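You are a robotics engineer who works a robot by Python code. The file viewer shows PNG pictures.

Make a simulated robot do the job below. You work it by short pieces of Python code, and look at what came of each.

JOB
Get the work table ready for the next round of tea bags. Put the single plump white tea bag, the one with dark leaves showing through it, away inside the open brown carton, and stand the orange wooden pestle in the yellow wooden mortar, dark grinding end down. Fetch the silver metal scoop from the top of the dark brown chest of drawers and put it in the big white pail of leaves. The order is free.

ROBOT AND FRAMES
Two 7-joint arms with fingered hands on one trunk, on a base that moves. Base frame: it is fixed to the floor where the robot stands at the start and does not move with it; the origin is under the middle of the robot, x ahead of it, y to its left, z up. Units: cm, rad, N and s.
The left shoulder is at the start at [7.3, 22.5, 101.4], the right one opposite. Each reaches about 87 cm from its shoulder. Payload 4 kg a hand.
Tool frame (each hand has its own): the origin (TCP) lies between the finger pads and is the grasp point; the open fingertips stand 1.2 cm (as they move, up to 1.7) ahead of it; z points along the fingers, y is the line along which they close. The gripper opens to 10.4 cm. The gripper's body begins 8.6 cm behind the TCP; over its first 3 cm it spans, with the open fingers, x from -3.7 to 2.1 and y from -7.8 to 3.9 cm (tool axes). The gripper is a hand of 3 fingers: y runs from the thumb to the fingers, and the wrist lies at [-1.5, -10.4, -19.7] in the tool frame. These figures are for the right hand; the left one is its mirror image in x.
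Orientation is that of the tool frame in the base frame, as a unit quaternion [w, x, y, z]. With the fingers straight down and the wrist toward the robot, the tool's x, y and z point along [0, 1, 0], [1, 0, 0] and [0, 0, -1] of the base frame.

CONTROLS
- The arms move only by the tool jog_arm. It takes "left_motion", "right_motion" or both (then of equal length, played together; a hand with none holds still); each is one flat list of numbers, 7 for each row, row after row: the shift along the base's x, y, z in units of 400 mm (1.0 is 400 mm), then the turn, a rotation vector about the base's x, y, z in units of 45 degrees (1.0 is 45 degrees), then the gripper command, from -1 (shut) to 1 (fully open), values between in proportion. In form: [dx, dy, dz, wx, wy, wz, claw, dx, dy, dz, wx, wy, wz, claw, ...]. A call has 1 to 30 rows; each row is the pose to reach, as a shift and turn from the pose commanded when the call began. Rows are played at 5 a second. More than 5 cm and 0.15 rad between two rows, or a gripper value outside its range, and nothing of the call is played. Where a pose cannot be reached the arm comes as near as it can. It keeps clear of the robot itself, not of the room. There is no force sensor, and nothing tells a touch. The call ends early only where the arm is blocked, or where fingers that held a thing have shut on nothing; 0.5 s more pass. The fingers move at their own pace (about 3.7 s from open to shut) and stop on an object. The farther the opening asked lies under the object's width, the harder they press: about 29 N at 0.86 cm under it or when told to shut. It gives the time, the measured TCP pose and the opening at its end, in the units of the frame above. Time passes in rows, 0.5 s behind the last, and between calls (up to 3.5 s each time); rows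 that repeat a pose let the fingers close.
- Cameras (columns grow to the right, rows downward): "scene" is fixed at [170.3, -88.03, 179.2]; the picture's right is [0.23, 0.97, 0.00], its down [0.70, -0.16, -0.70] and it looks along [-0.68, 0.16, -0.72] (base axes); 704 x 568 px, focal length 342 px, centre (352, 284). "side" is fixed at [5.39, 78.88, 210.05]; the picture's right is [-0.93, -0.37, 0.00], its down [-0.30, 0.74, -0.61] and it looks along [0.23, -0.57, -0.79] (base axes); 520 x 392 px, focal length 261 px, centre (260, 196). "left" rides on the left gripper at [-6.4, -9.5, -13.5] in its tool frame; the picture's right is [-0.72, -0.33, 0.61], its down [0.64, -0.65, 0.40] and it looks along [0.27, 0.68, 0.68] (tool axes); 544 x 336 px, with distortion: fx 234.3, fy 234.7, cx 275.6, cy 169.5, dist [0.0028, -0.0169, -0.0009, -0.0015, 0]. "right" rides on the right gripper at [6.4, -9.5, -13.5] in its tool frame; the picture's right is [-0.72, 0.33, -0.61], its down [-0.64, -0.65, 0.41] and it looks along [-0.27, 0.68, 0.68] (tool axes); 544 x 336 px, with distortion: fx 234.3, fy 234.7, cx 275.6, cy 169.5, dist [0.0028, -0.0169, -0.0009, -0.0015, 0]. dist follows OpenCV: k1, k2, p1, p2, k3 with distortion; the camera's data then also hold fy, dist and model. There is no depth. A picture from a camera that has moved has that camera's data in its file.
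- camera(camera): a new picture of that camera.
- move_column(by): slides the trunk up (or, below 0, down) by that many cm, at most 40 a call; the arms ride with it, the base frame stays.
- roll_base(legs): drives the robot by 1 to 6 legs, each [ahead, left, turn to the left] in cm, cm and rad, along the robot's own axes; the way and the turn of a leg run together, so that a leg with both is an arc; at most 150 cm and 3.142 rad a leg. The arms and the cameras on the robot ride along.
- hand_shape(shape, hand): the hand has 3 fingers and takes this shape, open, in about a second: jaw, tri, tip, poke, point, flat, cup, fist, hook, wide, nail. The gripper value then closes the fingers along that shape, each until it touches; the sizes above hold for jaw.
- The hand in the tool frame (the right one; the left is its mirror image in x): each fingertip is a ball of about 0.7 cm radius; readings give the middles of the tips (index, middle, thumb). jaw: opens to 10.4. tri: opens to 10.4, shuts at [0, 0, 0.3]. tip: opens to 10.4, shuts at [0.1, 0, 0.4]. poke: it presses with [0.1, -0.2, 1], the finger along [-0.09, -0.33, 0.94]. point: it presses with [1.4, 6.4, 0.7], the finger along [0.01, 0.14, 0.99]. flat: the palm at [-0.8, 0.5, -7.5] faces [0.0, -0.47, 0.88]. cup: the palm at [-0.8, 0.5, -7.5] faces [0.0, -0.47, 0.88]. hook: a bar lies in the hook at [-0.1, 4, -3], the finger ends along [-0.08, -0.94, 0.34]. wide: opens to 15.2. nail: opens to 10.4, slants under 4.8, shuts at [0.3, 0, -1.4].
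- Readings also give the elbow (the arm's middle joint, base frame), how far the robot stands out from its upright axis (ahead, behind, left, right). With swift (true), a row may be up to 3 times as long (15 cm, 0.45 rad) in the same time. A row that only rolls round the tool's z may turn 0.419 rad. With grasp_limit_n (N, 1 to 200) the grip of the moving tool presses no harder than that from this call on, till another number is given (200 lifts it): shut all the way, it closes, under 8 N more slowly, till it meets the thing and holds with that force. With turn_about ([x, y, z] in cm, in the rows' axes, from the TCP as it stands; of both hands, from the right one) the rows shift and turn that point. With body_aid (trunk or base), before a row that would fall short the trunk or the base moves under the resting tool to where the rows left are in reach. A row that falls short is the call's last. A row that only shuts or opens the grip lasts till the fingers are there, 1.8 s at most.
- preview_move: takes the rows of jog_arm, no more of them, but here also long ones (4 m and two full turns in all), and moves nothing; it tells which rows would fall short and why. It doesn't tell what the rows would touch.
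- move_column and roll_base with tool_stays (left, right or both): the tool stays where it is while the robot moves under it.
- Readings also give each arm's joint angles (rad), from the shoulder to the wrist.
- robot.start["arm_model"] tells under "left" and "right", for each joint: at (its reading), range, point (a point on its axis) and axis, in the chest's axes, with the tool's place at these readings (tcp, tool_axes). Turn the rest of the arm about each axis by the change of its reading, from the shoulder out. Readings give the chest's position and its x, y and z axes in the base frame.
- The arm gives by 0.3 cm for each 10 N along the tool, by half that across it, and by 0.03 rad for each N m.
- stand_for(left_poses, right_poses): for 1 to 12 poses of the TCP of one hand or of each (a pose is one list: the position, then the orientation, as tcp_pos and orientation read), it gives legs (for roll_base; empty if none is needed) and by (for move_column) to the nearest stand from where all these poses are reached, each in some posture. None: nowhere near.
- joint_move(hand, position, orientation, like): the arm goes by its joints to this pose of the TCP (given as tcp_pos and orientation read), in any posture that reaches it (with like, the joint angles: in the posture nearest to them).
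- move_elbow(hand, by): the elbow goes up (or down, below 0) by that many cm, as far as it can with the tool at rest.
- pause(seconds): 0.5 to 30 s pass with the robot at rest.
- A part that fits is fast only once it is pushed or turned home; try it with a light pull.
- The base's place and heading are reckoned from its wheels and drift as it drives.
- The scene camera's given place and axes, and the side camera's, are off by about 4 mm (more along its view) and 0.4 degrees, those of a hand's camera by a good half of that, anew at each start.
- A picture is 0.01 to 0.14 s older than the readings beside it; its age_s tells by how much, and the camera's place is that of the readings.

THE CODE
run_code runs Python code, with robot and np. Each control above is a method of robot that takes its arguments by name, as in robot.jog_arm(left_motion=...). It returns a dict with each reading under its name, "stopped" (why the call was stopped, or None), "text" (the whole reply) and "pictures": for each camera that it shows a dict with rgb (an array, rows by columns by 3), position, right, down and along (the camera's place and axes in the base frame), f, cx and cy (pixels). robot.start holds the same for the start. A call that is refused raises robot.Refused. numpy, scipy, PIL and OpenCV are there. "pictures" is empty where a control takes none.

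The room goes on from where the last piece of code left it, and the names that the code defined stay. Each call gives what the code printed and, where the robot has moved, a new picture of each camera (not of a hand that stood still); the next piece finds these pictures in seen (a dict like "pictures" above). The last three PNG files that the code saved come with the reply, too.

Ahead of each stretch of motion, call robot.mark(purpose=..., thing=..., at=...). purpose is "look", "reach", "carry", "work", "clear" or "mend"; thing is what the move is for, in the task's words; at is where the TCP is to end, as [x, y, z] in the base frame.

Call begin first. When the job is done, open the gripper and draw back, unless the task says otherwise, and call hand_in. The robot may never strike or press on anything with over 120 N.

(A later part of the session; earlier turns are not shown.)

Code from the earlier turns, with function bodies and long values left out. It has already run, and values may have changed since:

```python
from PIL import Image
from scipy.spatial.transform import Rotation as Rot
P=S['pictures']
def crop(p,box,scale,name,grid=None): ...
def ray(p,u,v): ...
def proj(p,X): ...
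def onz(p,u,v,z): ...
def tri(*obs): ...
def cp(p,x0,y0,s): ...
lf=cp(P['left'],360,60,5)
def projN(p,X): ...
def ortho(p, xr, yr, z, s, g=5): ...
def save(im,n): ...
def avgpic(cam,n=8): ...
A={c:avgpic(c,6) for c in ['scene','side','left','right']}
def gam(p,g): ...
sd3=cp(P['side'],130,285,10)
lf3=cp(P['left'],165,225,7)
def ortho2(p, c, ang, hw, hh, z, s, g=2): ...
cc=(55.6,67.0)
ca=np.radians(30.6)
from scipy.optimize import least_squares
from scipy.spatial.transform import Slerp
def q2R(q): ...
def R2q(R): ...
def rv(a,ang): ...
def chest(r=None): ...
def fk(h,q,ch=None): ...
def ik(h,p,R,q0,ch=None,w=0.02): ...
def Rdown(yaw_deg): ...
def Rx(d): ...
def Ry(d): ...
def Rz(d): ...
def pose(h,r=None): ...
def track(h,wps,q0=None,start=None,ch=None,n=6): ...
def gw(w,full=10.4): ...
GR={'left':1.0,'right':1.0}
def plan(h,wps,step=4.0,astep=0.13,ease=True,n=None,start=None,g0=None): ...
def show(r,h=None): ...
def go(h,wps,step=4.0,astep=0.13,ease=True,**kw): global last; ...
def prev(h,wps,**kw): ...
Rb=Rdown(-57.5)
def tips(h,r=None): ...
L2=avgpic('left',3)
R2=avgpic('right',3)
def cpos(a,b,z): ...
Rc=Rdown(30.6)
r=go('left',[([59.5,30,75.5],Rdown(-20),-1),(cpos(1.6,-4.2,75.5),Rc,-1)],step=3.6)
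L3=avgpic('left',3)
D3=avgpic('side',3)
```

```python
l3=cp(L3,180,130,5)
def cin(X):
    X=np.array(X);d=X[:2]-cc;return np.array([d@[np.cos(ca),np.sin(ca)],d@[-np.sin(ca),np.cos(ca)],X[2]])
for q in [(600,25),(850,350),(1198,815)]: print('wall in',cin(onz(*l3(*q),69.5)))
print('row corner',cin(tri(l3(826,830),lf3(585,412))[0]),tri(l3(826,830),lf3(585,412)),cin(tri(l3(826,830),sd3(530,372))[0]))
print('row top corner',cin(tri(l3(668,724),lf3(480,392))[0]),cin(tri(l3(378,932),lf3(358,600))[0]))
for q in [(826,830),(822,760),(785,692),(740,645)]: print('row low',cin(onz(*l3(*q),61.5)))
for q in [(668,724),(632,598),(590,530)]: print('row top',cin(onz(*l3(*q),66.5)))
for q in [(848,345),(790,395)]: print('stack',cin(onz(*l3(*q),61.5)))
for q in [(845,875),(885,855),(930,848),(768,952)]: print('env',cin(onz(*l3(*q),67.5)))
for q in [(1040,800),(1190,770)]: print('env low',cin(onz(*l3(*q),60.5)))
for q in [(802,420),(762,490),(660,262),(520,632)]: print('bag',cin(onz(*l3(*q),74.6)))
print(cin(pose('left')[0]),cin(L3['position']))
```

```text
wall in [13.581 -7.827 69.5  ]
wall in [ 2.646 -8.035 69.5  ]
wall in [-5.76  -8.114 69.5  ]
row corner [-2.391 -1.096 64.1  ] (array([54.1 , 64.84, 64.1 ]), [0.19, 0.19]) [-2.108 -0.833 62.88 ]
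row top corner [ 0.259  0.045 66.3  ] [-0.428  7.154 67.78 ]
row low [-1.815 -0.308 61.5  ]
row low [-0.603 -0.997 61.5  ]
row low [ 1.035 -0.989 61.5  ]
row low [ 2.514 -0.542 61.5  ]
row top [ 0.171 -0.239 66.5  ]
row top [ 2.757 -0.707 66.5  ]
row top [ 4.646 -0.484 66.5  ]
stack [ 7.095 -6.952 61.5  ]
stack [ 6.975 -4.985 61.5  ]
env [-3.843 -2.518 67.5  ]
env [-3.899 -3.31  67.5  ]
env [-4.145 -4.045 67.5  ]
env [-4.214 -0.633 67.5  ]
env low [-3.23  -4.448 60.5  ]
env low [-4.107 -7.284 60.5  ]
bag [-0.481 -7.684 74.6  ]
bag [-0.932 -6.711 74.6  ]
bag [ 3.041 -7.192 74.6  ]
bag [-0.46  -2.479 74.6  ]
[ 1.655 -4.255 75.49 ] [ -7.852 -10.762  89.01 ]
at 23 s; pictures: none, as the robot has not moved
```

```python
rows,pp,rr,gg=plan('left',[(cpos(2.0,-3.9,69),Rc,-1,2.8),(cpos(2.1,-4.3,63.0),Rc,-1,2.0)])
rows+=rows[-7:-1]+[gw(3.6)]
r=robot.jog_arm(left_motion=rows);last=r;GR['left']=gw(3.6);show(r,'left')
L4=avgpic('left',3)
crop(gam(L4,.8),(180,130,420,336),4,'a.png',10)
```

```text
stopped: None t 29.1
  left_tcp_pos [59.39, 64.18, 63.01]
  left_orientation [0.003, 0.495, 0.869, 0.0]
  left_width 3.48
  left_shape jaw
  left_fingertips [[-0.64, 2.49, 0.36], [1.13, 2.52, 0.36], [-0.03, -2.49, 0.32]]
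  left_joint angles [0.394, 1.056, -0.255, 0.995, 0.892, -0.833, 0.358]
  left_elbow [19.69, 49.26, 87.9]
  robot x, y, heading [-0.29, 0.1, 0.0]
  chest position [0.2, 0.23, 101.31]
at 30 s; pictures: scene, left, side, a.png
```

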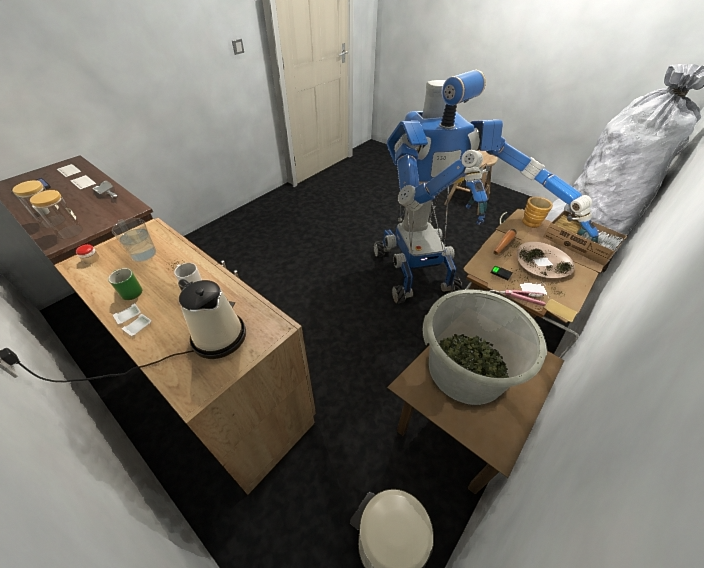

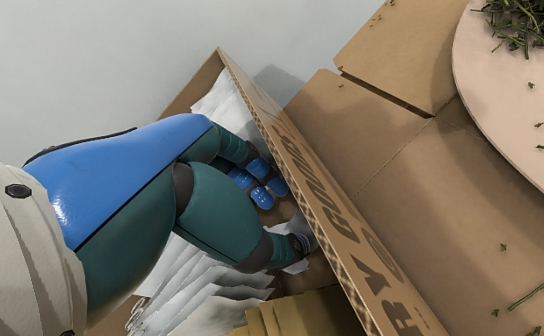

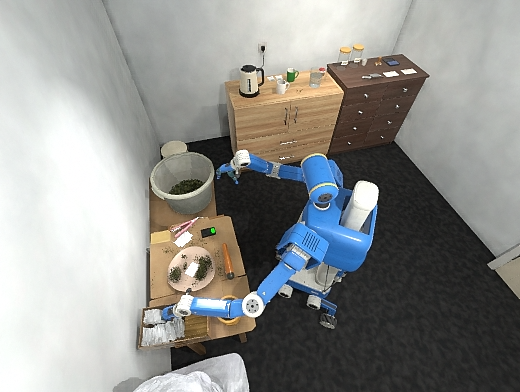

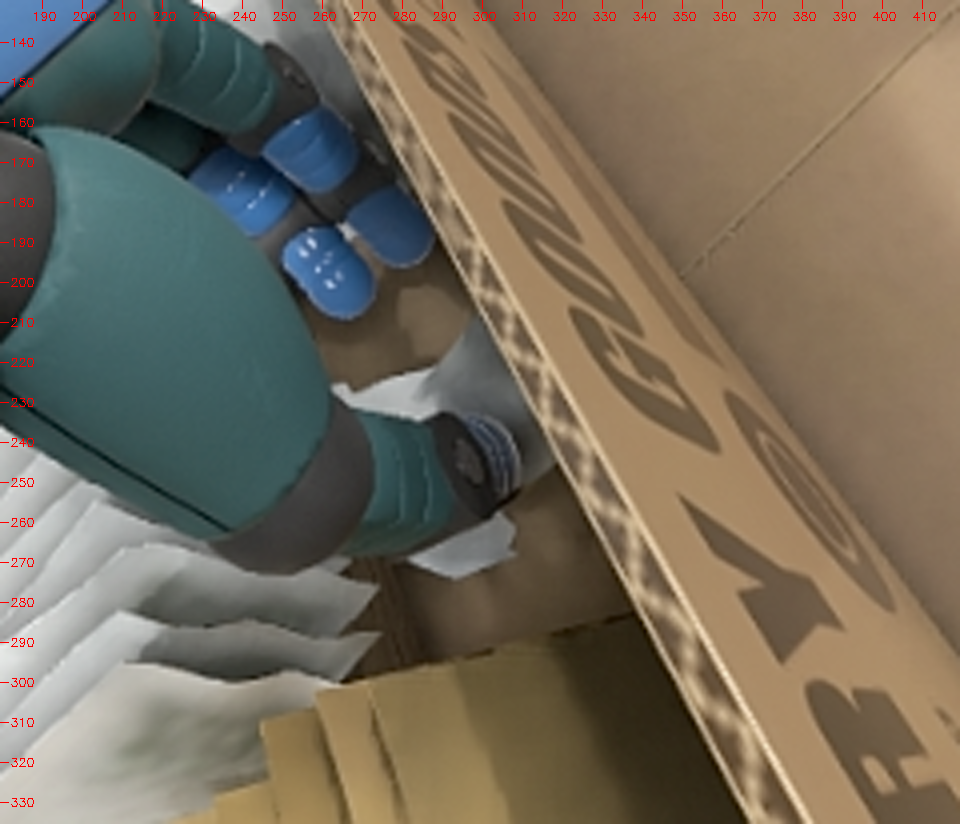

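```python
# silhouettes: pairs of edge rays -> sphere resting on the table
def sph(p,a,b,zt=59.95):
    o,d1=ray(p,*a[1:]);_,d2=ray(p,*b[1:]);d=d1+d2;d/=np.linalg.norm(d);s=np.sin(np.arccos(d1@d2)/2)
    t=(o[2]-zt)/(s-d[2]);return o+d*t,t*s
for a,b in [((306,478),(398,495)),((268,605),(368,628)),((215,728),(343,762)),((165,872),(304,912)),((131,990),(277,1030))]:
    print(sph(P['left'],lf(*a),lf(*b)))
print(onz(*lf(362,446),61.3),onz(*lf(190,1079),62.1))
dP=np.array([-0.588,0.809,0.04]);dP/=np.linalg.norm(dP)
def Rg(th): return Rdown(36)@Ry(th)
print(Rg(15)[:,2])
M=np.array([32.8,52.2,73.2])
def place(yaw,phi,th,s=13.0,zc=65.3):
    # yaw: direction of lean (handle side)
    R=Rdown(yaw+90)@Ry(-(90-phi))
    d=R[:,0]
    return np.array([M[0],M[1],zc])-d*s,R@Ry(th)
gp=np.array([49.3,23.2,61.8])
for yaw in (-54,-30,0,30,60):
    print('yaw',yaw)
    pf,Rf=place(yaw,20,12)
    track('left',[(cpos(2,-4.3,75),Rc),(gp,Rg(12)),(gp+[0,0,10],Rg(12)),(pf+[0,0,13],Rf),(pf,Rf)])
```

```text
(array([53.959, 17.718, 61.468]), np.float64(1.517894547253369))
(array([50.658, 21.976, 61.571]), np.float64(1.6211457180483748))
(array([47.568, 26.117, 61.983]), np.float64(2.0329251650019144))
(array([44.313, 30.561, 62.118]), np.float64(2.1676054288972653))
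(array([41.737, 33.82 , 62.181]), np.float64(2.23117021848741))
[55.084 16.309 61.3  ] [40.202 35.527 62.1  ]
[-0.152  0.209 -0.966]
yaw -54
[59.51  64.317 75.   ] q [ 0.44  1.22 -0.19  1.16  0.97 -1.06  0.39] err 0.00 marg 0.95 elbow [19. 51. 93.] wrist [50. 60. 95.]
[49.3 23.2 61.8] q [ 0.67  0.86 -1.07  1.97  0.37 -1.8   1.66] err 0.00 marg 0.21 elbow [27. 43. 86.] wrist [42. 15. 81.]
[49.3 23.2 71.8] q [ 1.25  1.08 -1.5   2.14  0.85 -1.71  1.94] err 0.00 marg 0.27 elbow [ 33.  44. 101.] wrist [42. 15. 91.]
[35.413 48.603 90.516] q [ 0.77  2.53 -1.66  2.17  0.85  0.61  2.01] err 0.00 marg 0.00 elbow [ -4.  45. 122.] wrist [ 17.  57. 100.]
[35.413 48.603 77.516] q [ 0.52  2.16 -1.71  2.05  1.28  0.79  1.44] err 0.00 marg 0.10 elbow [  5.  51. 116.] wrist [17. 57. 87.]
yaw -30
[59.51  64.317 75.   ] q [ 0.44  1.22 -0.19  1.16  0.97 -1.06  0.39] err 0.00 marg 0.95 elbow [19. 51. 93.] wrist [50. 60. 95.]
[49.3 23.2 61.8] q [ 0.67  0.86 -1.07  1.97  0.37 -1.8   1.66] err 0.00 marg 0.21 elbow [27. 43. 86.] wrist [42. 15. 81.]
[49.3 23.2 71.8] q [ 1.25  1.08 -1.5   2.14  0.85 -1.71  1.94] err 0.00 marg 0.27 elbow [ 33.  44. 101.] wrist [42. 15. 91.]
[36.651 49.977 90.516] q [ 1.23  2.57 -1.82  2.36 -0.03 -0.13  3.  ] err 2.82 marg 0.00 elbow [ -9.  46. 116.] wrist [ 19.  50. 100.]
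[36.651 49.977 77.516] q [ 1.76  2.57 -2.53  2.26 -0.44 -0.25  3.  ] err 2.23 marg 0.00 elbow [ -9.  48. 106.] wrist [18. 49. 88.]
yaw 0
[59.51  64.317 75.   ] q [ 0.44  1.22 -0.19  1.16  0.97 -1.06  0.39] err 0.00 marg 0.95 elbow [19. 51. 93.] wrist [50. 60. 95.]
[49.3 23.2 61.8] q [ 0.67  0.86 -1.07  1.97  0.37 -1.8   1.66] err 0.00 marg 0.21 elbow [27. 43. 86.] wrist [42. 15. 81.]
[49.3 23.2 71.8] q [ 1.25  1.08 -1.5   2.14  0.85 -1.71  1.94] err 0.00 marg 0.27 elbow [ 33.  44. 101.] wrist [42. 15. 91.]
[37.246 52.2   90.516] q [-1.15  1.18  0.96  2.51  0.39 -1.07  2.57] err 1.45 marg 0.00 elbow [-11.  50. 102.] wrist [ 20.  43. 100.]
[37.246 52.2   77.516] q [-0.86  0.93  0.38  2.41 -0.1  -1.    2.56] err 0.52 marg 0.00 elbow [-12.  47.  90.] wrist [20. 42. 87.]
yaw 30
[59.51  64.317 75.   ] q [ 0.44  1.22 -0.19  1.16  0.97 -1.06  0.39] err 0.00 marg 0.95 elbow [19. 51. 93.] wrist [50. 60. 95.]
[49.3 23.2 61.8] q [ 0.67  0.86 -1.07  1.97  0.37 -1.8   1.66] err 0.00 marg 0.21 elbow [27. 43. 86.] wrist [42. 15. 81.]
[49.3 23.2 71.8] q [ 1.25  1.08 -1.5   2.14  0.85 -1.71  1.94] err 0.00 marg 0.27 elbow [ 33.  44. 101.] wrist [42. 15. 91.]
[36.651 54.423 90.516] q [ 2.36  2.42 -2.57  2.51  0.28 -1.81  2.91] err 2.28 marg 0.00 elbow [ -1.  52. 101.] wrist [ 28.  37. 100.]
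[36.651 54.423 77.516] q [ 2.01  2.44 -2.57  2.46  0.22 -1.39  3.  ] err 5.58 marg 0.00 elbow [ -4.  51. 104.] wrist [24. 41. 93.]
yaw 60
[59.51  64.317 75.   ] q [ 0.44  1.22 -0.19  1.16  0.97 -1.06  0.39] err 0.00 marg 0.95 elbow [19. 51. 93.] wrist [50. 60. 95.]
[49.3 23.2 61.8] q [ 0.67  0.86 -1.07  1.97  0.37 -1.8   1.66] err 0.00 marg 0.21 elbow [27. 43. 86.] wrist [42. 15. 81.]
[49.3 23.2 71.8] q [ 1.25  1.08 -1.5   2.14  0.85 -1.71  1.94] err 0.00 marg 0.27 elbow [ 33.  44. 101.] wrist [42. 15. 91.]
[35.023 56.051 90.516] q [-0.62  1.41  0.59  2.38  0.47 -2.01  3.  ] err 6.31 marg 0.00 elbow [ 0. 54. 99.] wrist [ 29.  40. 101.]
[35.023 56.051 77.516] q [ 0.01  0.06  0.41  2.2  -1.06 -1.71  2.12] err 6.18 marg 0.00 elbow [10. 26. 70.] wrist [35. 36. 87.]
at 30 s; pictures: none, as the robot has not moved
```

```python
def track2(h,wps,q,start,ch,n=5):
    p0,R0=start;out=[]
    for p,R in wps:
        p=np.array(p,float);sl=Slerp([0,1],Rot.from_matrix([R0,R]));me=0;mm=9
        for t in np.linspace(0,1,n+1)[1:]:
            q,e,m=ik(h,p0+(p-p0)*t,sl(t).as_matrix(),q,ch);me=max(me,e);mm=min(mm,m)
        out.append((q,me,mm,fk(h,q,ch)[2][3]));p0,R0=p,R
    return out
c0,cR=chest()
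for dz in (0,10,18,25):
    ch=(c0+[0,0,dz],cR)
    for th in (0,12):
        o=track2('left',[(cpos(2,-4.3,63+max(dz,12)),Rc),(gp,Rg(th))],np.array(last['left_joint angles']),(pose('left')[0]+[0,0,dz],Rc),ch)
        print('dz',dz,'th',th,'grasp',o[-1][0].round(2),round(o[-1][1],2),round(o[-1][2],2))
        for yaw in (-54,-25,0,20):
            pf,Rf=place(yaw,20,th)
            o2=track2('left',[(gp+[0,0,6],Rg(th)),(pf+[0,0,13],Rf),(pf,Rf)],o[-1][0],(gp,Rg(th)),ch)
            print('    yaw',yaw,[(x[0].round(2).tolist(),round(float(x[1]),1),round(float(x[2]),2),x[3].round().tolist()) for x in o2[1:]])
```

```text
dz 0 th 0 grasp [ 0.27  0.7  -0.63  2.05  0.09 -1.68  1.4 ] 0.0 0.32
    yaw -54 [([-0.72, 0.75, 0.97, 2.09, 1.96, -0.9, 0.56], 0.0, 0.07, [-12.0, 44.0, 86.0]), ([-0.63, 0.55, 0.75, 1.93, 1.92, -0.91, 0.22], 0.0, 0.44, [-11.0, 40.0, 80.0])]
    yaw -25 [([-0.87, 0.7, 0.9, 2.39, 1.0, -0.59, 1.55], 0.0, 0.0, [-15.0, 42.0, 87.0]), ([-0.85, 0.6, 0.55, 2.21, 0.87, -0.29, 1.37], 0.0, 0.14, [-15.0, 39.0, 84.0])]
    yaw 0 [([-1.15, 1.11, 0.79, 2.51, 0.0, -0.93, 2.87], 1.6, 0.0, [-13.0, 49.0, 100.0]), ([-0.84, 0.75, 0.32, 2.35, -0.39, -0.8, 2.7], 0.2, 0.0, [-14.0, 43.0, 86.0])]
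    yaw 20 [([-0.87, 1.32, 0.57, 2.51, 0.03, -1.55, 3.0], 2.6, 0.0, [-5.0, 53.0, 99.0]), ([-0.63, 0.69, 0.18, 2.38, -0.52, -1.29, 2.71], 1.1, 0.0, [-9.0, 42.0, 81.0])]
dz 0 th 12 grasp [ 0.57  0.8  -0.95  1.96  0.28 -1.83  1.55] 0.0 0.18
    yaw -54 [([0.81, 2.53, -1.68, 2.17, 0.81, 0.6, 2.03], 0.0, 0.02, [-4.0, 45.0, 121.0]), ([0.55, 2.16, -1.74, 2.05, 1.27, 0.78, 1.44], 0.0, 0.11, [4.0, 51.0, 116.0])]
    yaw -25 [([1.22, 2.57, -1.81, 2.42, 0.02, -0.29, 3.0], 2.6, 0.0, [-8.0, 46.0, 116.0]), ([1.77, 2.57, -2.56, 2.29, -0.41, -0.37, 3.0], 1.9, 0.0, [-9.0, 48.0, 105.0])]
    yaw 0 [([-1.15, 1.18, 0.96, 2.51, 0.39, -1.07, 2.57], 1.4, 0.0, [-11.0, 50.0, 102.0]), ([-0.86, 0.93, 0.38, 2.41, -0.1, -1.0, 2.55], 0.4, 0.0, [-12.0, 47.0, 90.0])]
    yaw 20 [([-1.15, 1.49, 0.92, 2.51, 0.41, -1.57, 3.0], 1.4, 0.0, [-3.0, 53.0, 106.0]), ([-0.63, 0.97, 0.2, 2.42, -0.19, -1.51, 2.71], 0.4, 0.0, [-6.0, 48.0, 87.0])]
dz 10 th 0 grasp [ 0.13  0.52 -0.6   1.8  -0.12 -1.42  1.33] 0.0 0.58
    yaw -54 [([-0.67, 0.61, 0.78, 1.98, 1.94, -0.88, 0.29], 0.0, 0.22, [-11.0, 41.0, 92.0]), ([-0.54, 0.44, 0.64, 1.7, 1.94, -0.94, -0.07], 0.0, 0.5, [-8.0, 37.0, 87.0])]
    yaw -25 [([-0.88, 0.64, 0.61, 2.26, 0.82, -0.33, 1.5], 0.0, 0.15, [-16.0, 40.0, 96.0]), ([-0.79, 0.62, 0.31, 1.96, 0.79, -0.02, 1.34], 0.0, 0.29, [-14.0, 40.0, 93.0])]
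    yaw 0 [([-0.73, 0.51, 0.47, 2.42, -0.11, -0.79, 2.25], 0.0, 0.08, [-13.0, 37.0, 91.0]), ([-0.67, 0.31, 0.3, 2.1, -0.51, -0.46, 2.42], 0.0, 0.14, [-12.0, 32.0, 87.0])]
    yaw 20 [([-0.55, 0.48, 0.32, 2.45, -0.46, -1.23, 2.41], 0.0, 0.07, [-8.0, 37.0, 87.0]), ([-0.58, 0.35, 0.15, 2.12, -0.8, -0.95, 2.71], 0.0, 0.12, [-9.0, 33.0, 85.0])]
dz 10 th 12 grasp [ 0.28  0.52 -0.73  1.71 -0.1  -1.62  1.32] 0.0 0.38
    yaw -54 [([-0.63, 0.61, 0.85, 2.07, 1.66, -1.0, 0.45], 0.0, 0.18, [-10.0, 41.0, 91.0]), ([-0.55, 0.44, 0.68, 1.83, 1.64, -0.94, 0.09], 0.0, 0.48, [-9.0, 37.0, 87.0])]
    yaw -25 [([-0.85, 0.69, 0.68, 2.33, 0.77, -0.62, 1.5], 0.0, 0.1, [-15.0, 42.0, 96.0]), ([-0.78, 0.59, 0.39, 2.07, 0.59, -0.33, 1.41], 0.0, 0.22, [-14.0, 39.0, 92.0])]
    yaw 0 [([-0.67, 0.58, 0.54, 2.47, 0.11, -1.06, 2.02], 0.0, 0.04, [-11.0, 40.0, 91.0]), ([-0.71, 0.58, 0.23, 2.19, -0.32, -0.77, 2.37], 0.0, 0.09, [-12.0, 39.0, 91.0])]
    yaw 20 [([-0.45, 0.51, 0.39, 2.48, -0.25, -1.47, 2.15], 0.0, 0.03, [-5.0, 39.0, 86.0]), ([-0.56, 0.58, 0.1, 2.19, -0.5, -1.23, 2.58], 0.0, 0.08, [-8.0, 39.0, 88.0])]
dz 18 th 0 grasp [ 0.12  0.43 -0.62  1.53 -0.22 -1.21  1.39] 0.0 0.8
    yaw -54 [([-0.98, 1.24, 0.22, 1.8, 0.38, 0.53, 2.06], 0.0, 0.17, [-8.0, 51.0, 116.0]), ([-0.6, 1.02, -0.11, 1.44, 0.16, 0.66, 2.05], 0.0, 0.26, [-6.0, 49.0, 105.0])]
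    yaw -25 [([-0.86, 0.68, 0.39, 2.09, 0.37, -0.11, 1.85], 0.0, 0.29, [-15.0, 41.0, 104.0]), ([-0.68, 0.57, 0.19, 1.71, 0.27, 0.15, 1.76], 0.0, 0.33, [-11.0, 39.0, 98.0])]
    yaw 0 [([-0.68, 0.31, 0.39, 2.24, -0.26, -0.56, 2.18], 0.0, 0.27, [-12.0, 32.0, 95.0]), ([-0.54, 0.06, 0.42, 1.85, -0.49, -0.17, 2.16], 0.0, 0.34, [-8.0, 25.0, 91.0])]
    yaw 20 [([-0.56, 0.29, 0.25, 2.26, -0.66, -0.98, 2.48], 0.0, 0.25, [-9.0, 31.0, 92.0]), ([-0.46, 0.0, 0.34, 1.86, -1.07, -0.57, 2.71], 0.0, 0.29, [-5.0, 23.0, 90.0])]
dz 18 th 12 grasp [ 0.26  0.42 -0.75  1.43 -0.19 -1.41  1.38] 0.0 0.6
    yaw -54 [([-1.06, 1.22, 0.38, 1.92, -0.02, 0.31, 2.35], 0.0, 0.09, [-10.0, 51.0, 117.0]), ([-0.68, 0.92, 0.11, 1.6, -0.44, 0.44, 2.44], 0.0, 0.21, [-8.0, 47.0, 104.0])]
    yaw -25 [([-0.87, 0.73, 0.44, 2.18, 0.46, -0.37, 1.71], 0.0, 0.27, [-15.0, 42.0, 105.0]), ([-0.7, 0.6, 0.22, 1.85, 0.34, -0.13, 1.6], 0.0, 0.32, [-12.0, 39.0, 99.0])]
    yaw 0 [([-0.72, 0.57, 0.34, 2.31, -0.15, -0.86, 2.22], 0.0, 0.2, [-12.0, 39.0, 99.0]), ([-0.62, 0.35, 0.22, 1.96, -0.48, -0.55, 2.3], 0.0, 0.26, [-10.0, 33.0, 94.0])]
    yaw 20 [([-0.55, 0.53, 0.22, 2.32, -0.41, -1.29, 2.4], 0.0, 0.19, [-8.0, 38.0, 95.0]), ([-0.52, 0.43, 0.06, 1.96, -0.69, -1.03, 2.65], 0.0, 0.26, [-7.0, 35.0, 93.0])]
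dz 25 th 0 grasp [ 0.16  0.34 -0.64  1.23 -0.31 -1.01  1.49] 0.0 0.75
    yaw -54 [([-0.76, 1.2, -0.05, 1.63, 0.43, 0.61, 1.94], 0.0, 0.39, [-6.0, 51.0, 118.0]), ([-0.4, 0.96, -0.35, 1.15, 0.27, 0.8, 1.92], 0.0, 0.47, [-1.0, 48.0, 108.0])]
    yaw -25 [([-0.77, 0.61, 0.27, 1.91, 0.1, 0.02, 2.0], 0.0, 0.39, [-13.0, 39.0, 107.0]), ([-0.55, 0.47, 0.17, 1.44, 0.02, 0.31, 1.89], 0.0, 0.43, [-8.0, 37.0, 101.0])]
    yaw 0 [([-0.64, 0.22, 0.34, 2.04, -0.49, -0.38, 2.32], 0.0, 0.47, [-11.0, 29.0, 100.0]), ([-0.4, -0.07, 0.58, 1.58, -0.7, 0.07, 2.22], 0.0, 0.34, [-3.0, 22.0, 96.0])]
    yaw 20 [([-0.56, 0.25, 0.19, 2.06, -0.86, -0.86, 2.69], 0.0, 0.31, [-8.0, 30.0, 99.0]), ([-0.28, -0.22, 0.64, 1.61, -1.57, -0.27, 3.0], 0.2, 0.0, [1.0, 17.0, 95.0])]
dz 25 th 12 grasp [ 0.29  0.32 -0.78  1.12 -0.26 -1.2   1.47] 0.0 0.72
    yaw -54 [([-0.87, 1.27, 0.04, 1.76, 0.45, 0.38, 1.85], 0.0, 0.29, [-6.0, 52.0, 122.0]), ([-0.49, 1.05, -0.32, 1.36, 0.3, 0.53, 1.81], 0.0, 0.37, [-3.0, 49.0, 111.0])]
    yaw -25 [([-0.81, 0.74, 0.26, 2.02, 0.08, -0.23, 2.01], 0.0, 0.34, [-13.0, 42.0, 110.0]), ([-0.6, 0.54, 0.14, 1.6, -0.05, 0.03, 1.9], 0.0, 0.38, [-9.0, 38.0, 103.0])]
    yaw 0 [([-0.69, 0.52, 0.22, 2.13, -0.36, -0.72, 2.35], 0.0, 0.38, [-12.0, 37.0, 104.0]), ([-0.53, 0.25, 0.23, 1.71, -0.73, -0.37, 2.47], 0.0, 0.45, [-8.0, 30.0, 99.0])]
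    yaw 20 [([-0.55, 0.49, 0.11, 2.14, -0.56, -1.15, 2.54], 0.0, 0.37, [-8.0, 37.0, 102.0]), ([-0.45, 0.23, 0.14, 1.72, -0.89, -0.8, 2.71], 0.0, 0.29, [-5.0, 30.0, 97.0])]
at 30 s; pictures: none, as the robot has not moved
```

```python
robot.mark(purpose='clear',thing='plump white tea bag',at=[59.4,64.2,87.0])
r=robot.move_column(by=24);last=r;show(r,'left')
D5=avgpic('side',3);L5=avgpic('left',3)
crop(gam(D5,.7),(130,285,250,355),8,'b.png',10)
crop(gam(L5,.8),(180,130,420,336),4,'a.png',10)
PA=np.array([41.70,33.75,62.18]);PB=np.array([53.85,17.6,61.47])
dP=(PA-PB)/np.linalg.norm(PA-PB);print(dP,np.degrees(np.arctan2(dP[1],dP[0]))-90)
gp=PA-dP*12.6;print(gp)
```

```text
stopped: None t 33.2
  left_tcp_pos [59.51, 64.29, 86.97]
  left_orientation [0.003, 0.495, 0.869, 0.0]
  left_width 3.49
  left_shape jaw
  left_fingertips [[-0.64, 2.49, 0.36], [1.13, 2.52, 0.36], [-0.03, -2.71, 0.35]]
  left_joint angles [0.394, 1.066, -0.274, 0.997, 0.902, -0.824, 0.368]
  left_elbow [19.57, 49.21, 111.97]
  robot x, y, heading [-0.29, 0.1, 0.0]
  chest position [0.41, 0.21, 125.33]
[-0.601  0.799  0.035] 36.954948220949944
[49.27  23.687 61.738]
at 33 s; pictures: scene, right, left, side, b.png, a.png
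```

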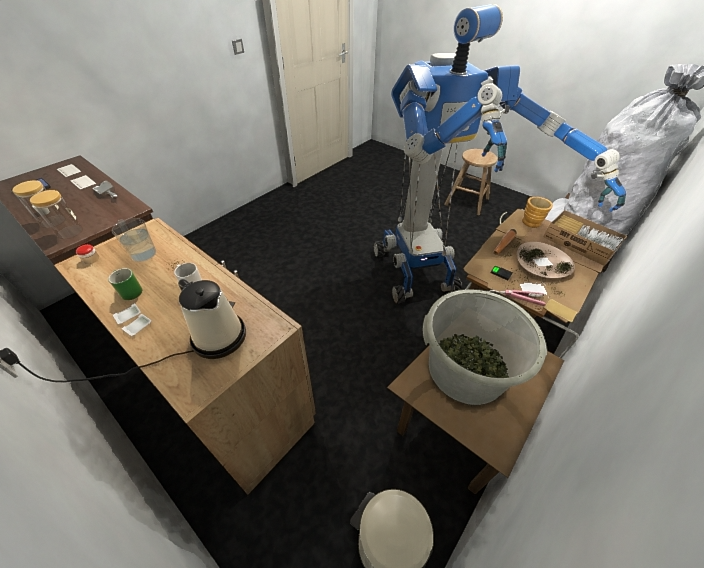

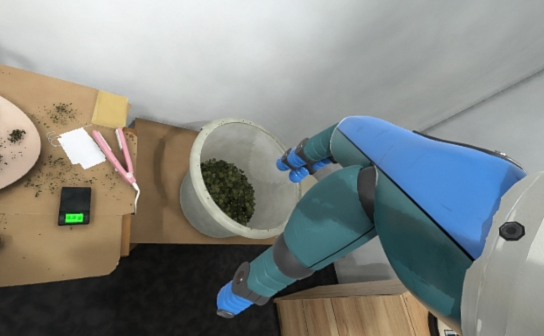

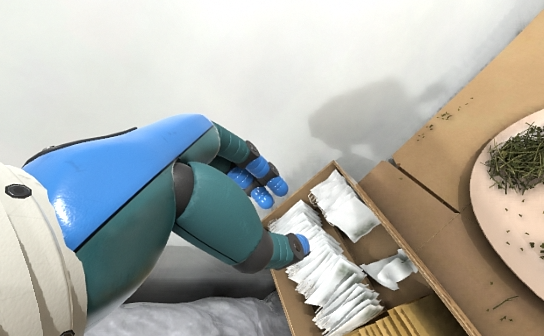

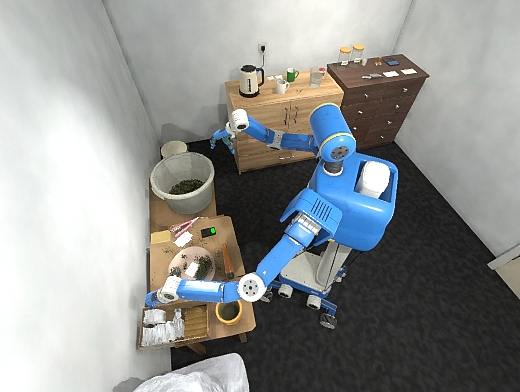

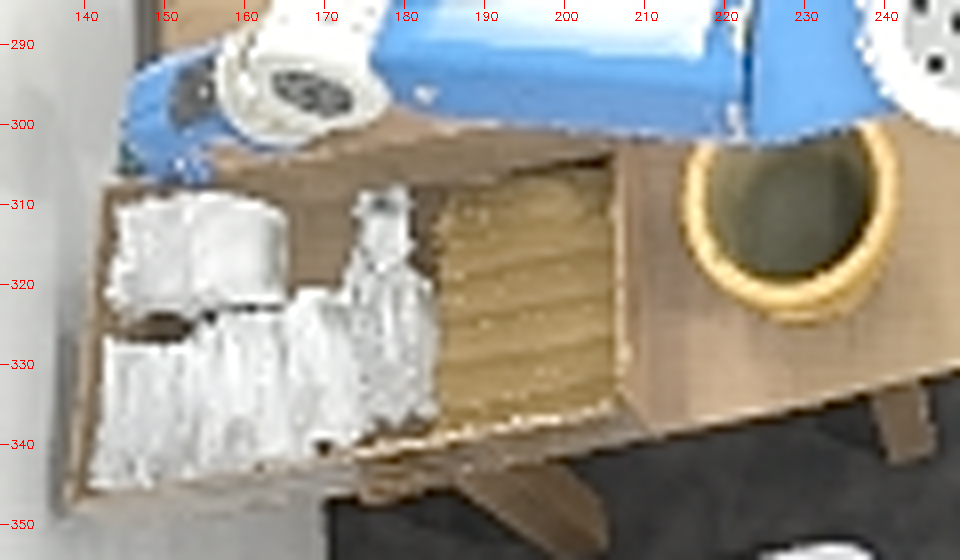

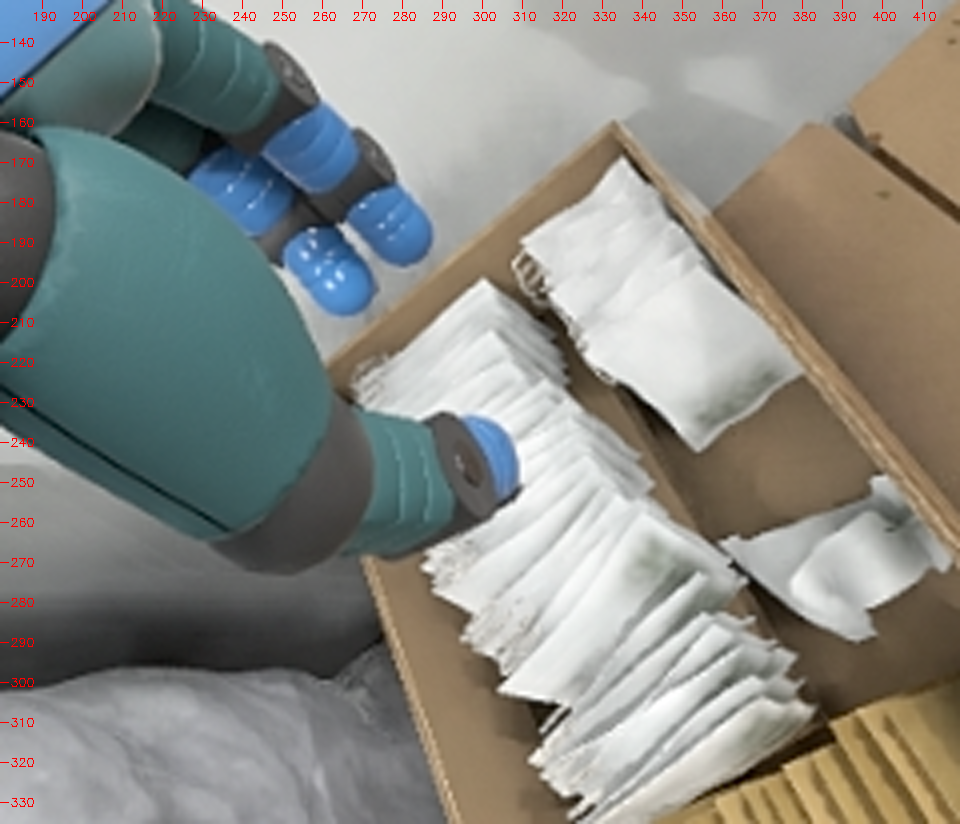

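```python
D6=avgpic('side',6);L6=avgpic('left',4);C6=avgpic('scene',6)
def cropim(p,box,scale,grid=10):
    crop(p,box,scale,'/tmp/t.jpg',grid);return np.array(Image.open('/tmp/t.jpg'))
save(np.vstack([cropim(gam(A['scene'],1.3),(545,200,635,260),10),cropim(gam(C6,1.3),(545,200,635,260),10)]),'a.png')
save(np.vstack([cropim(gam(A['side'],1.3),(130,290,220,350),10),cropim(gam(D6,1.3),(130,290,220,350),10)]),'b.png')
crop(gam(L6,1.5),(270,190,470,336),6,'c.png',10)
```

```text
at 33 s; pictures: a.png, b.png, c.png
```

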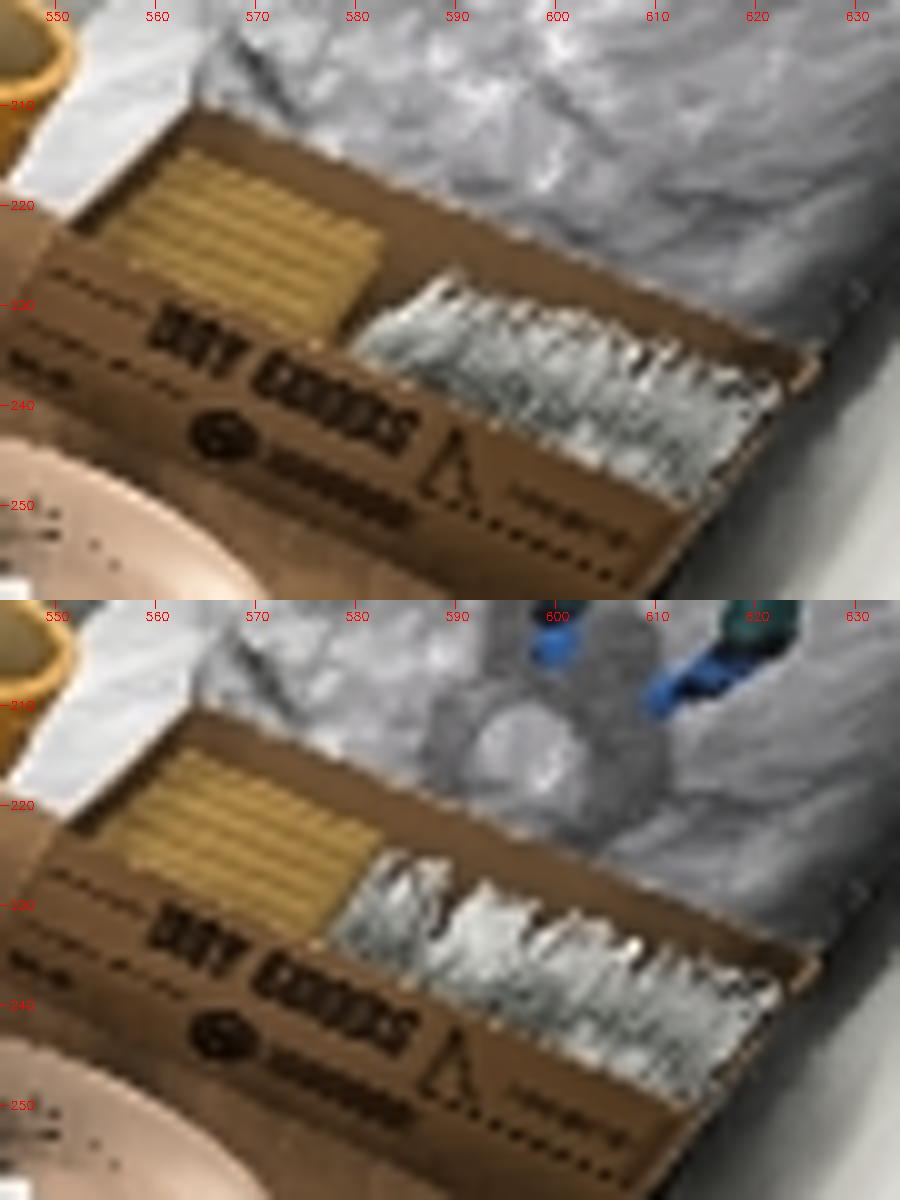

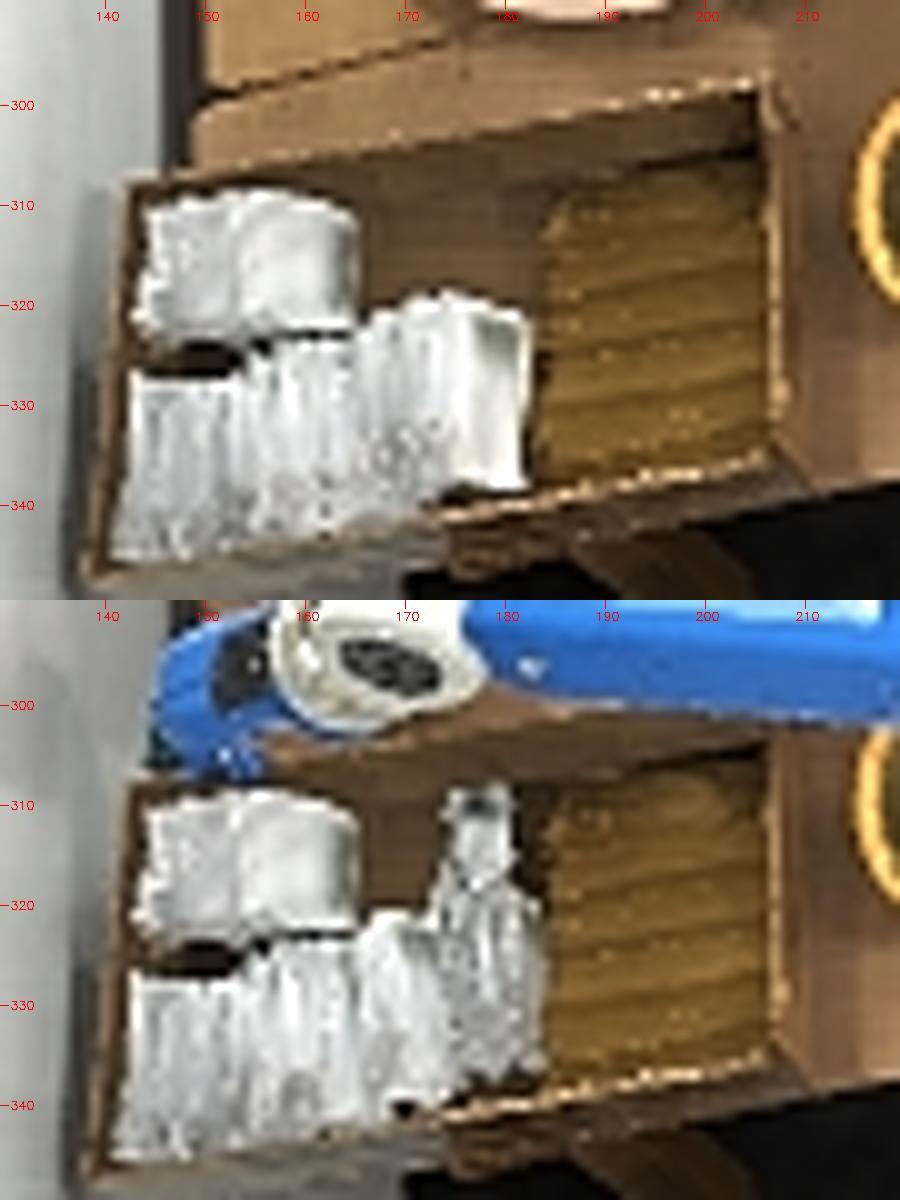

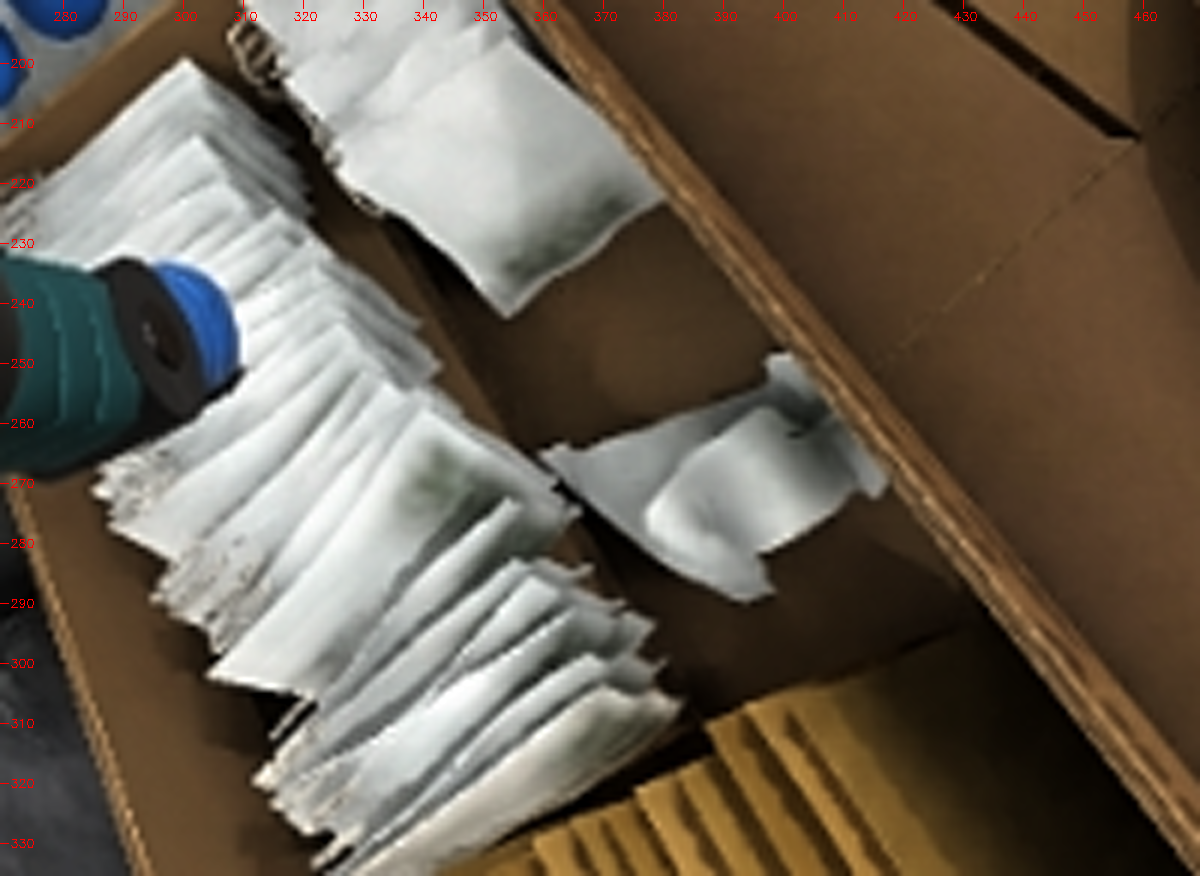

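```python
l4=cp(L4,180,130,4);l6=cp(L6,270,190,6);d6=cp(D6,130,290,10);c6=cp(C6,545,200,10)
def T(*o): X,e=tri(*o);return cin(X),e
print('before T',T(l3(668,724),lf3(480,392)),T(l3(668,724),lf3(480,392),d6(455,318)))
print('before B',T(l3(826,830),lf3(585,412)),T(l3(826,830),d6(527,320)),T(l3(826,830),lf3(585,412),d6(527,320)))
print('before TF',T(l3(378,932),lf3(358,600),c6(450,272),d6(455,482)))
print('before BF',T(l3(548,1014),d6(527,486)))
print('after T',T(l6(605,688),l4(123,663)),T(l6(605,688),d6(540,298)),'B',T(l6(682,700),l4(345,685)))
print('after TF',T(c6(382,250),d6(545,465)))
print('prev bag low corners',T(l6(665,660),l4(382,632)),T(l6(655,620),l4(378,583)))
for n,X in dict(T=cpos(.26,.05,66.3),B=cpos(-2.1,-.8,62.9)).items(): print(n,(proj(L4,X)-[180,130]+.5)*4,(proj(L6,X)-[270,190]+.5)*6)
crop(gam(L4,.8),(110,220,310,336),6,'a.png',10)
crop(gam(L3,1.5),(220,220,370,336),8,'b.png',10)
crop(gam(L6,1.5),(295,250,405,336),10,'c.png',10)
```

```text
before T (array([ 0.259,  0.045, 66.3  ]), [0.17, 0.17]) (array([ 0.235, -0.29 , 66.79 ]), [0.17, 0.45, 0.55])
before B (array([-2.391, -1.096, 64.1  ]), [0.19, 0.19]) (array([-2.076, -0.898, 63.08 ]), [0.08, 0.08]) (array([-2.15 , -0.866, 63.64 ]), [0.26, 0.19, 0.1])
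before TF (array([-0.319,  7.102, 67.43 ]), [0.3, 0.22, 0.78, 0.52])
before BF (array([-2.315,  6.911, 63.28 ]), [0.05, 0.05])
after T (array([-2.591, -1.337, 68.11 ]), [0.1, 0.1]) (array([-2.813, -0.985, 66.33 ]), [0.58, 0.58]) B (array([-2.878, -1.586, 64.24 ]), [0.08, 0.08])
after TF (array([-4.097,  6.745, 66.67 ]), [0.18, 0.18])
prev bag low corners (array([-1.806, -1.267, 62.39 ]), [0.07, 0.07]) (array([-1.064, -1.543, 62.43 ]), [0.1, 0.1])
T [134.473 524.352] [505.568 592.439]
B [349.082 656.728] [649.082 685.714]
at 33 s; pictures: a.png, b.png, c.png
```

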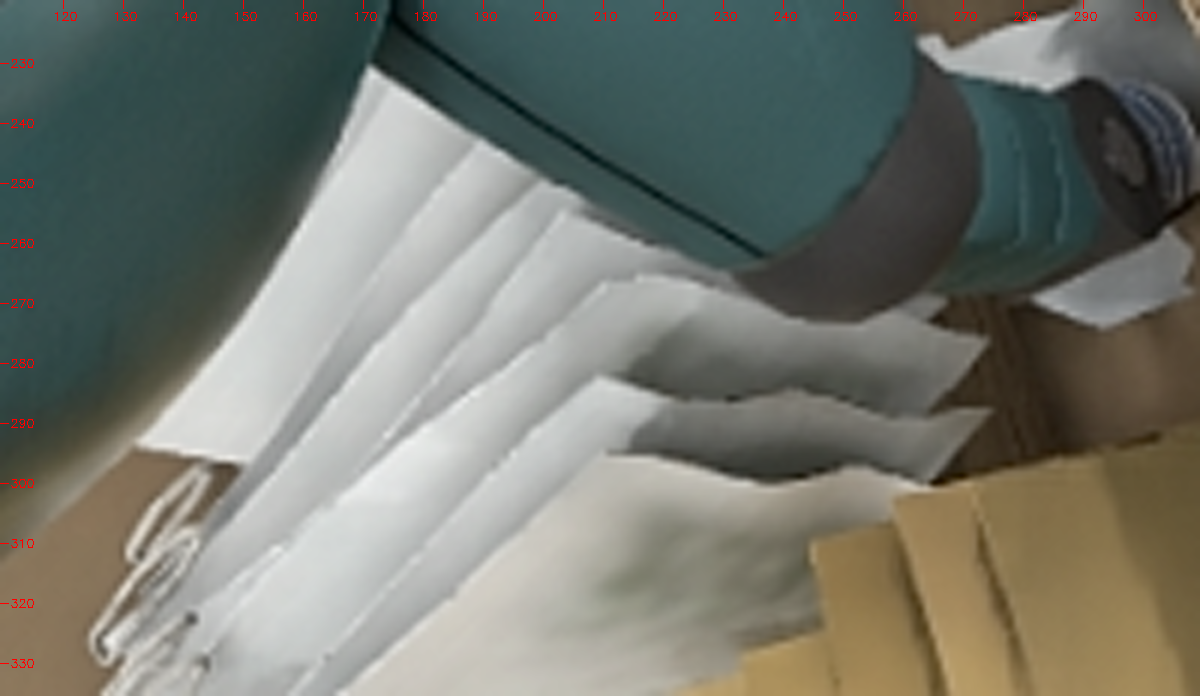

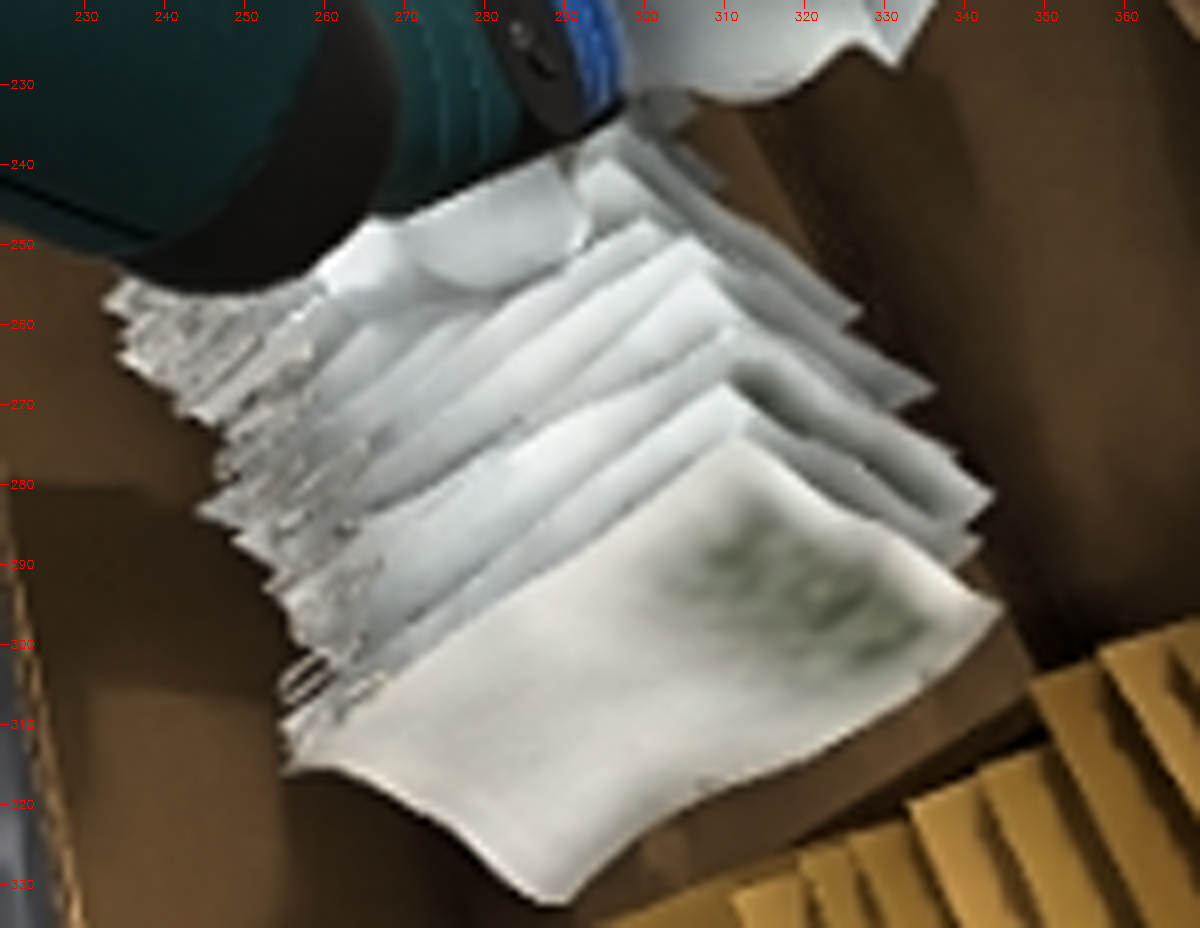

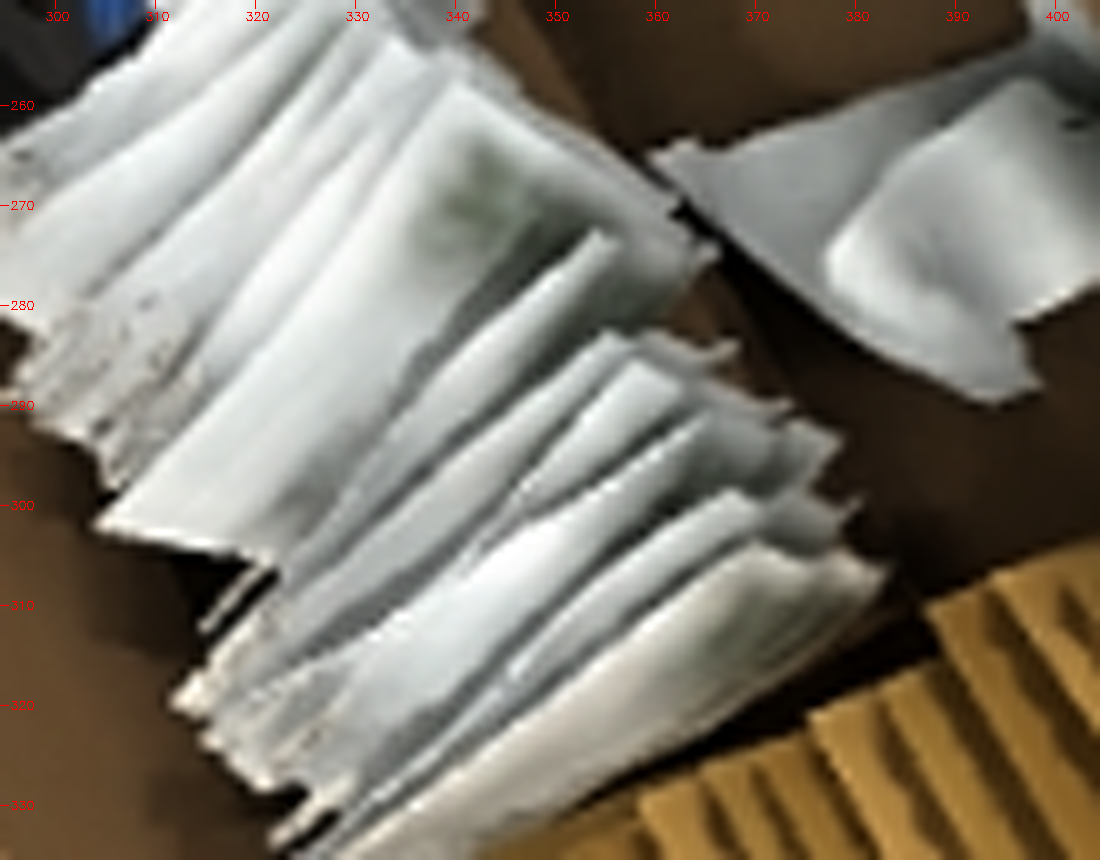

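```python
b3=cp(L3,220,220,8);b4=cp(L4,110,220,6);b6=cp(L6,295,250,10)
F={'T1':([b3(742,438),lf3(480,392)],[b4(605,453),b6(757,543)]),
'T2':([b3(726,381)],[b4(601,377),b6(733,488)]),
'T3':([b3(733,328)],[b4(640,275),b6(705,417)]),
'T4':([b3(697,272)],[b4(565,210),b6(637,360)]),
'T5':([b3(690,235)],[b6(612,332)]),
'T6':([b3(647,218)],[b6(597,230)]),
'B1':([b3(1002,607),lf3(585,412),d6(527,320)],[b6(888,570)]),
'B2':([b3(980,540)],[b4(993,409),b6(862,501)]),
'B3':([b3(995,495)],[b4(987,336),b6(842,440)]),
'TF':([b3(285,772),lf3(358,600),c6(450,272),d6(455,482)],[c6(382,250),d6(545,465)])}
names=list(F)
def res(x,F=F):
    R=Rot.from_rotvec(x[:3]).as_matrix();t=x[3:6];c=np.array([0,3,62.]);o=[]
    for i,n in enumerate(names):
        X=x[6+3*i:9+3*i]
        for k,Y in enumerate((X,R@(X-c)+c+t)):
            for p,u,v in F[n][k]:
                o+=list((proj(p,cpos(*Y))-[u,v])*(1 if 'dist' in p else .5))
    return np.array(o)
x0=np.r_[0,-.4,0,0,0,0,np.concatenate([[0,0,66] if n[0]=='T' else [-2,-1,62] for n in names])]
s=least_squares(res,x0,loss='soft_l1');print(np.degrees(s.x[:3]),np.degrees(np.linalg.norm(s.x[:3])),s.x[3:6]);print(s.x[6:].reshape(-1,3));print(s.fun.round(1))
J=s.jac;print(np.degrees(np.sqrt(np.diag(np.linalg.inv(J.T@J))[:3])))
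```

```text
[  1.645 -19.728   3.262] 20.063756646739087 [-0.832 -0.374  0.756]
[[-0.095 -0.572 67.588]
 [ 0.485 -0.785 67.557]
 [ 1.236 -0.882 66.678]
 [ 2.121 -0.675 66.911]
 [ 2.67  -0.754 66.734]
 [ 3.077 -0.683 67.091]
 [-1.993 -0.736 62.664]
 [-1.263 -0.892 62.367]
 [-0.618 -1.056 61.815]
 [-0.434  7.17  67.776]]
[-1.1 -0.2 -1.5 -2.6  1.  -0.1 -0.5  2.   0.2  0.2 -0.1 -0.5 -0.1  1.9  1.3  0.5 -0.4 -0.5 -0.2  0.8 -0.5  0.5  0.1 -0.8  0.2  1.4 -0.4  0.3  0.4
 -0.5  1.2 -1.1 -1.1  7.7 -0.6 -0.5  3.   0.2  0.1  0.3  0.3  0.4  0.9  0.4 -0.6 -0.6  0.1  0.9 -0.7 -0.2  0.5 -0.2 -0.1  0.8  0.3  0.  -0.1  0.2
  0.9 -0.6  0.6 -0.   1.4 -0.7 -0.8 -0.5]
[1.832 1.926 3.537]
at 33 s; pictures: none, as the robot has not moved
```

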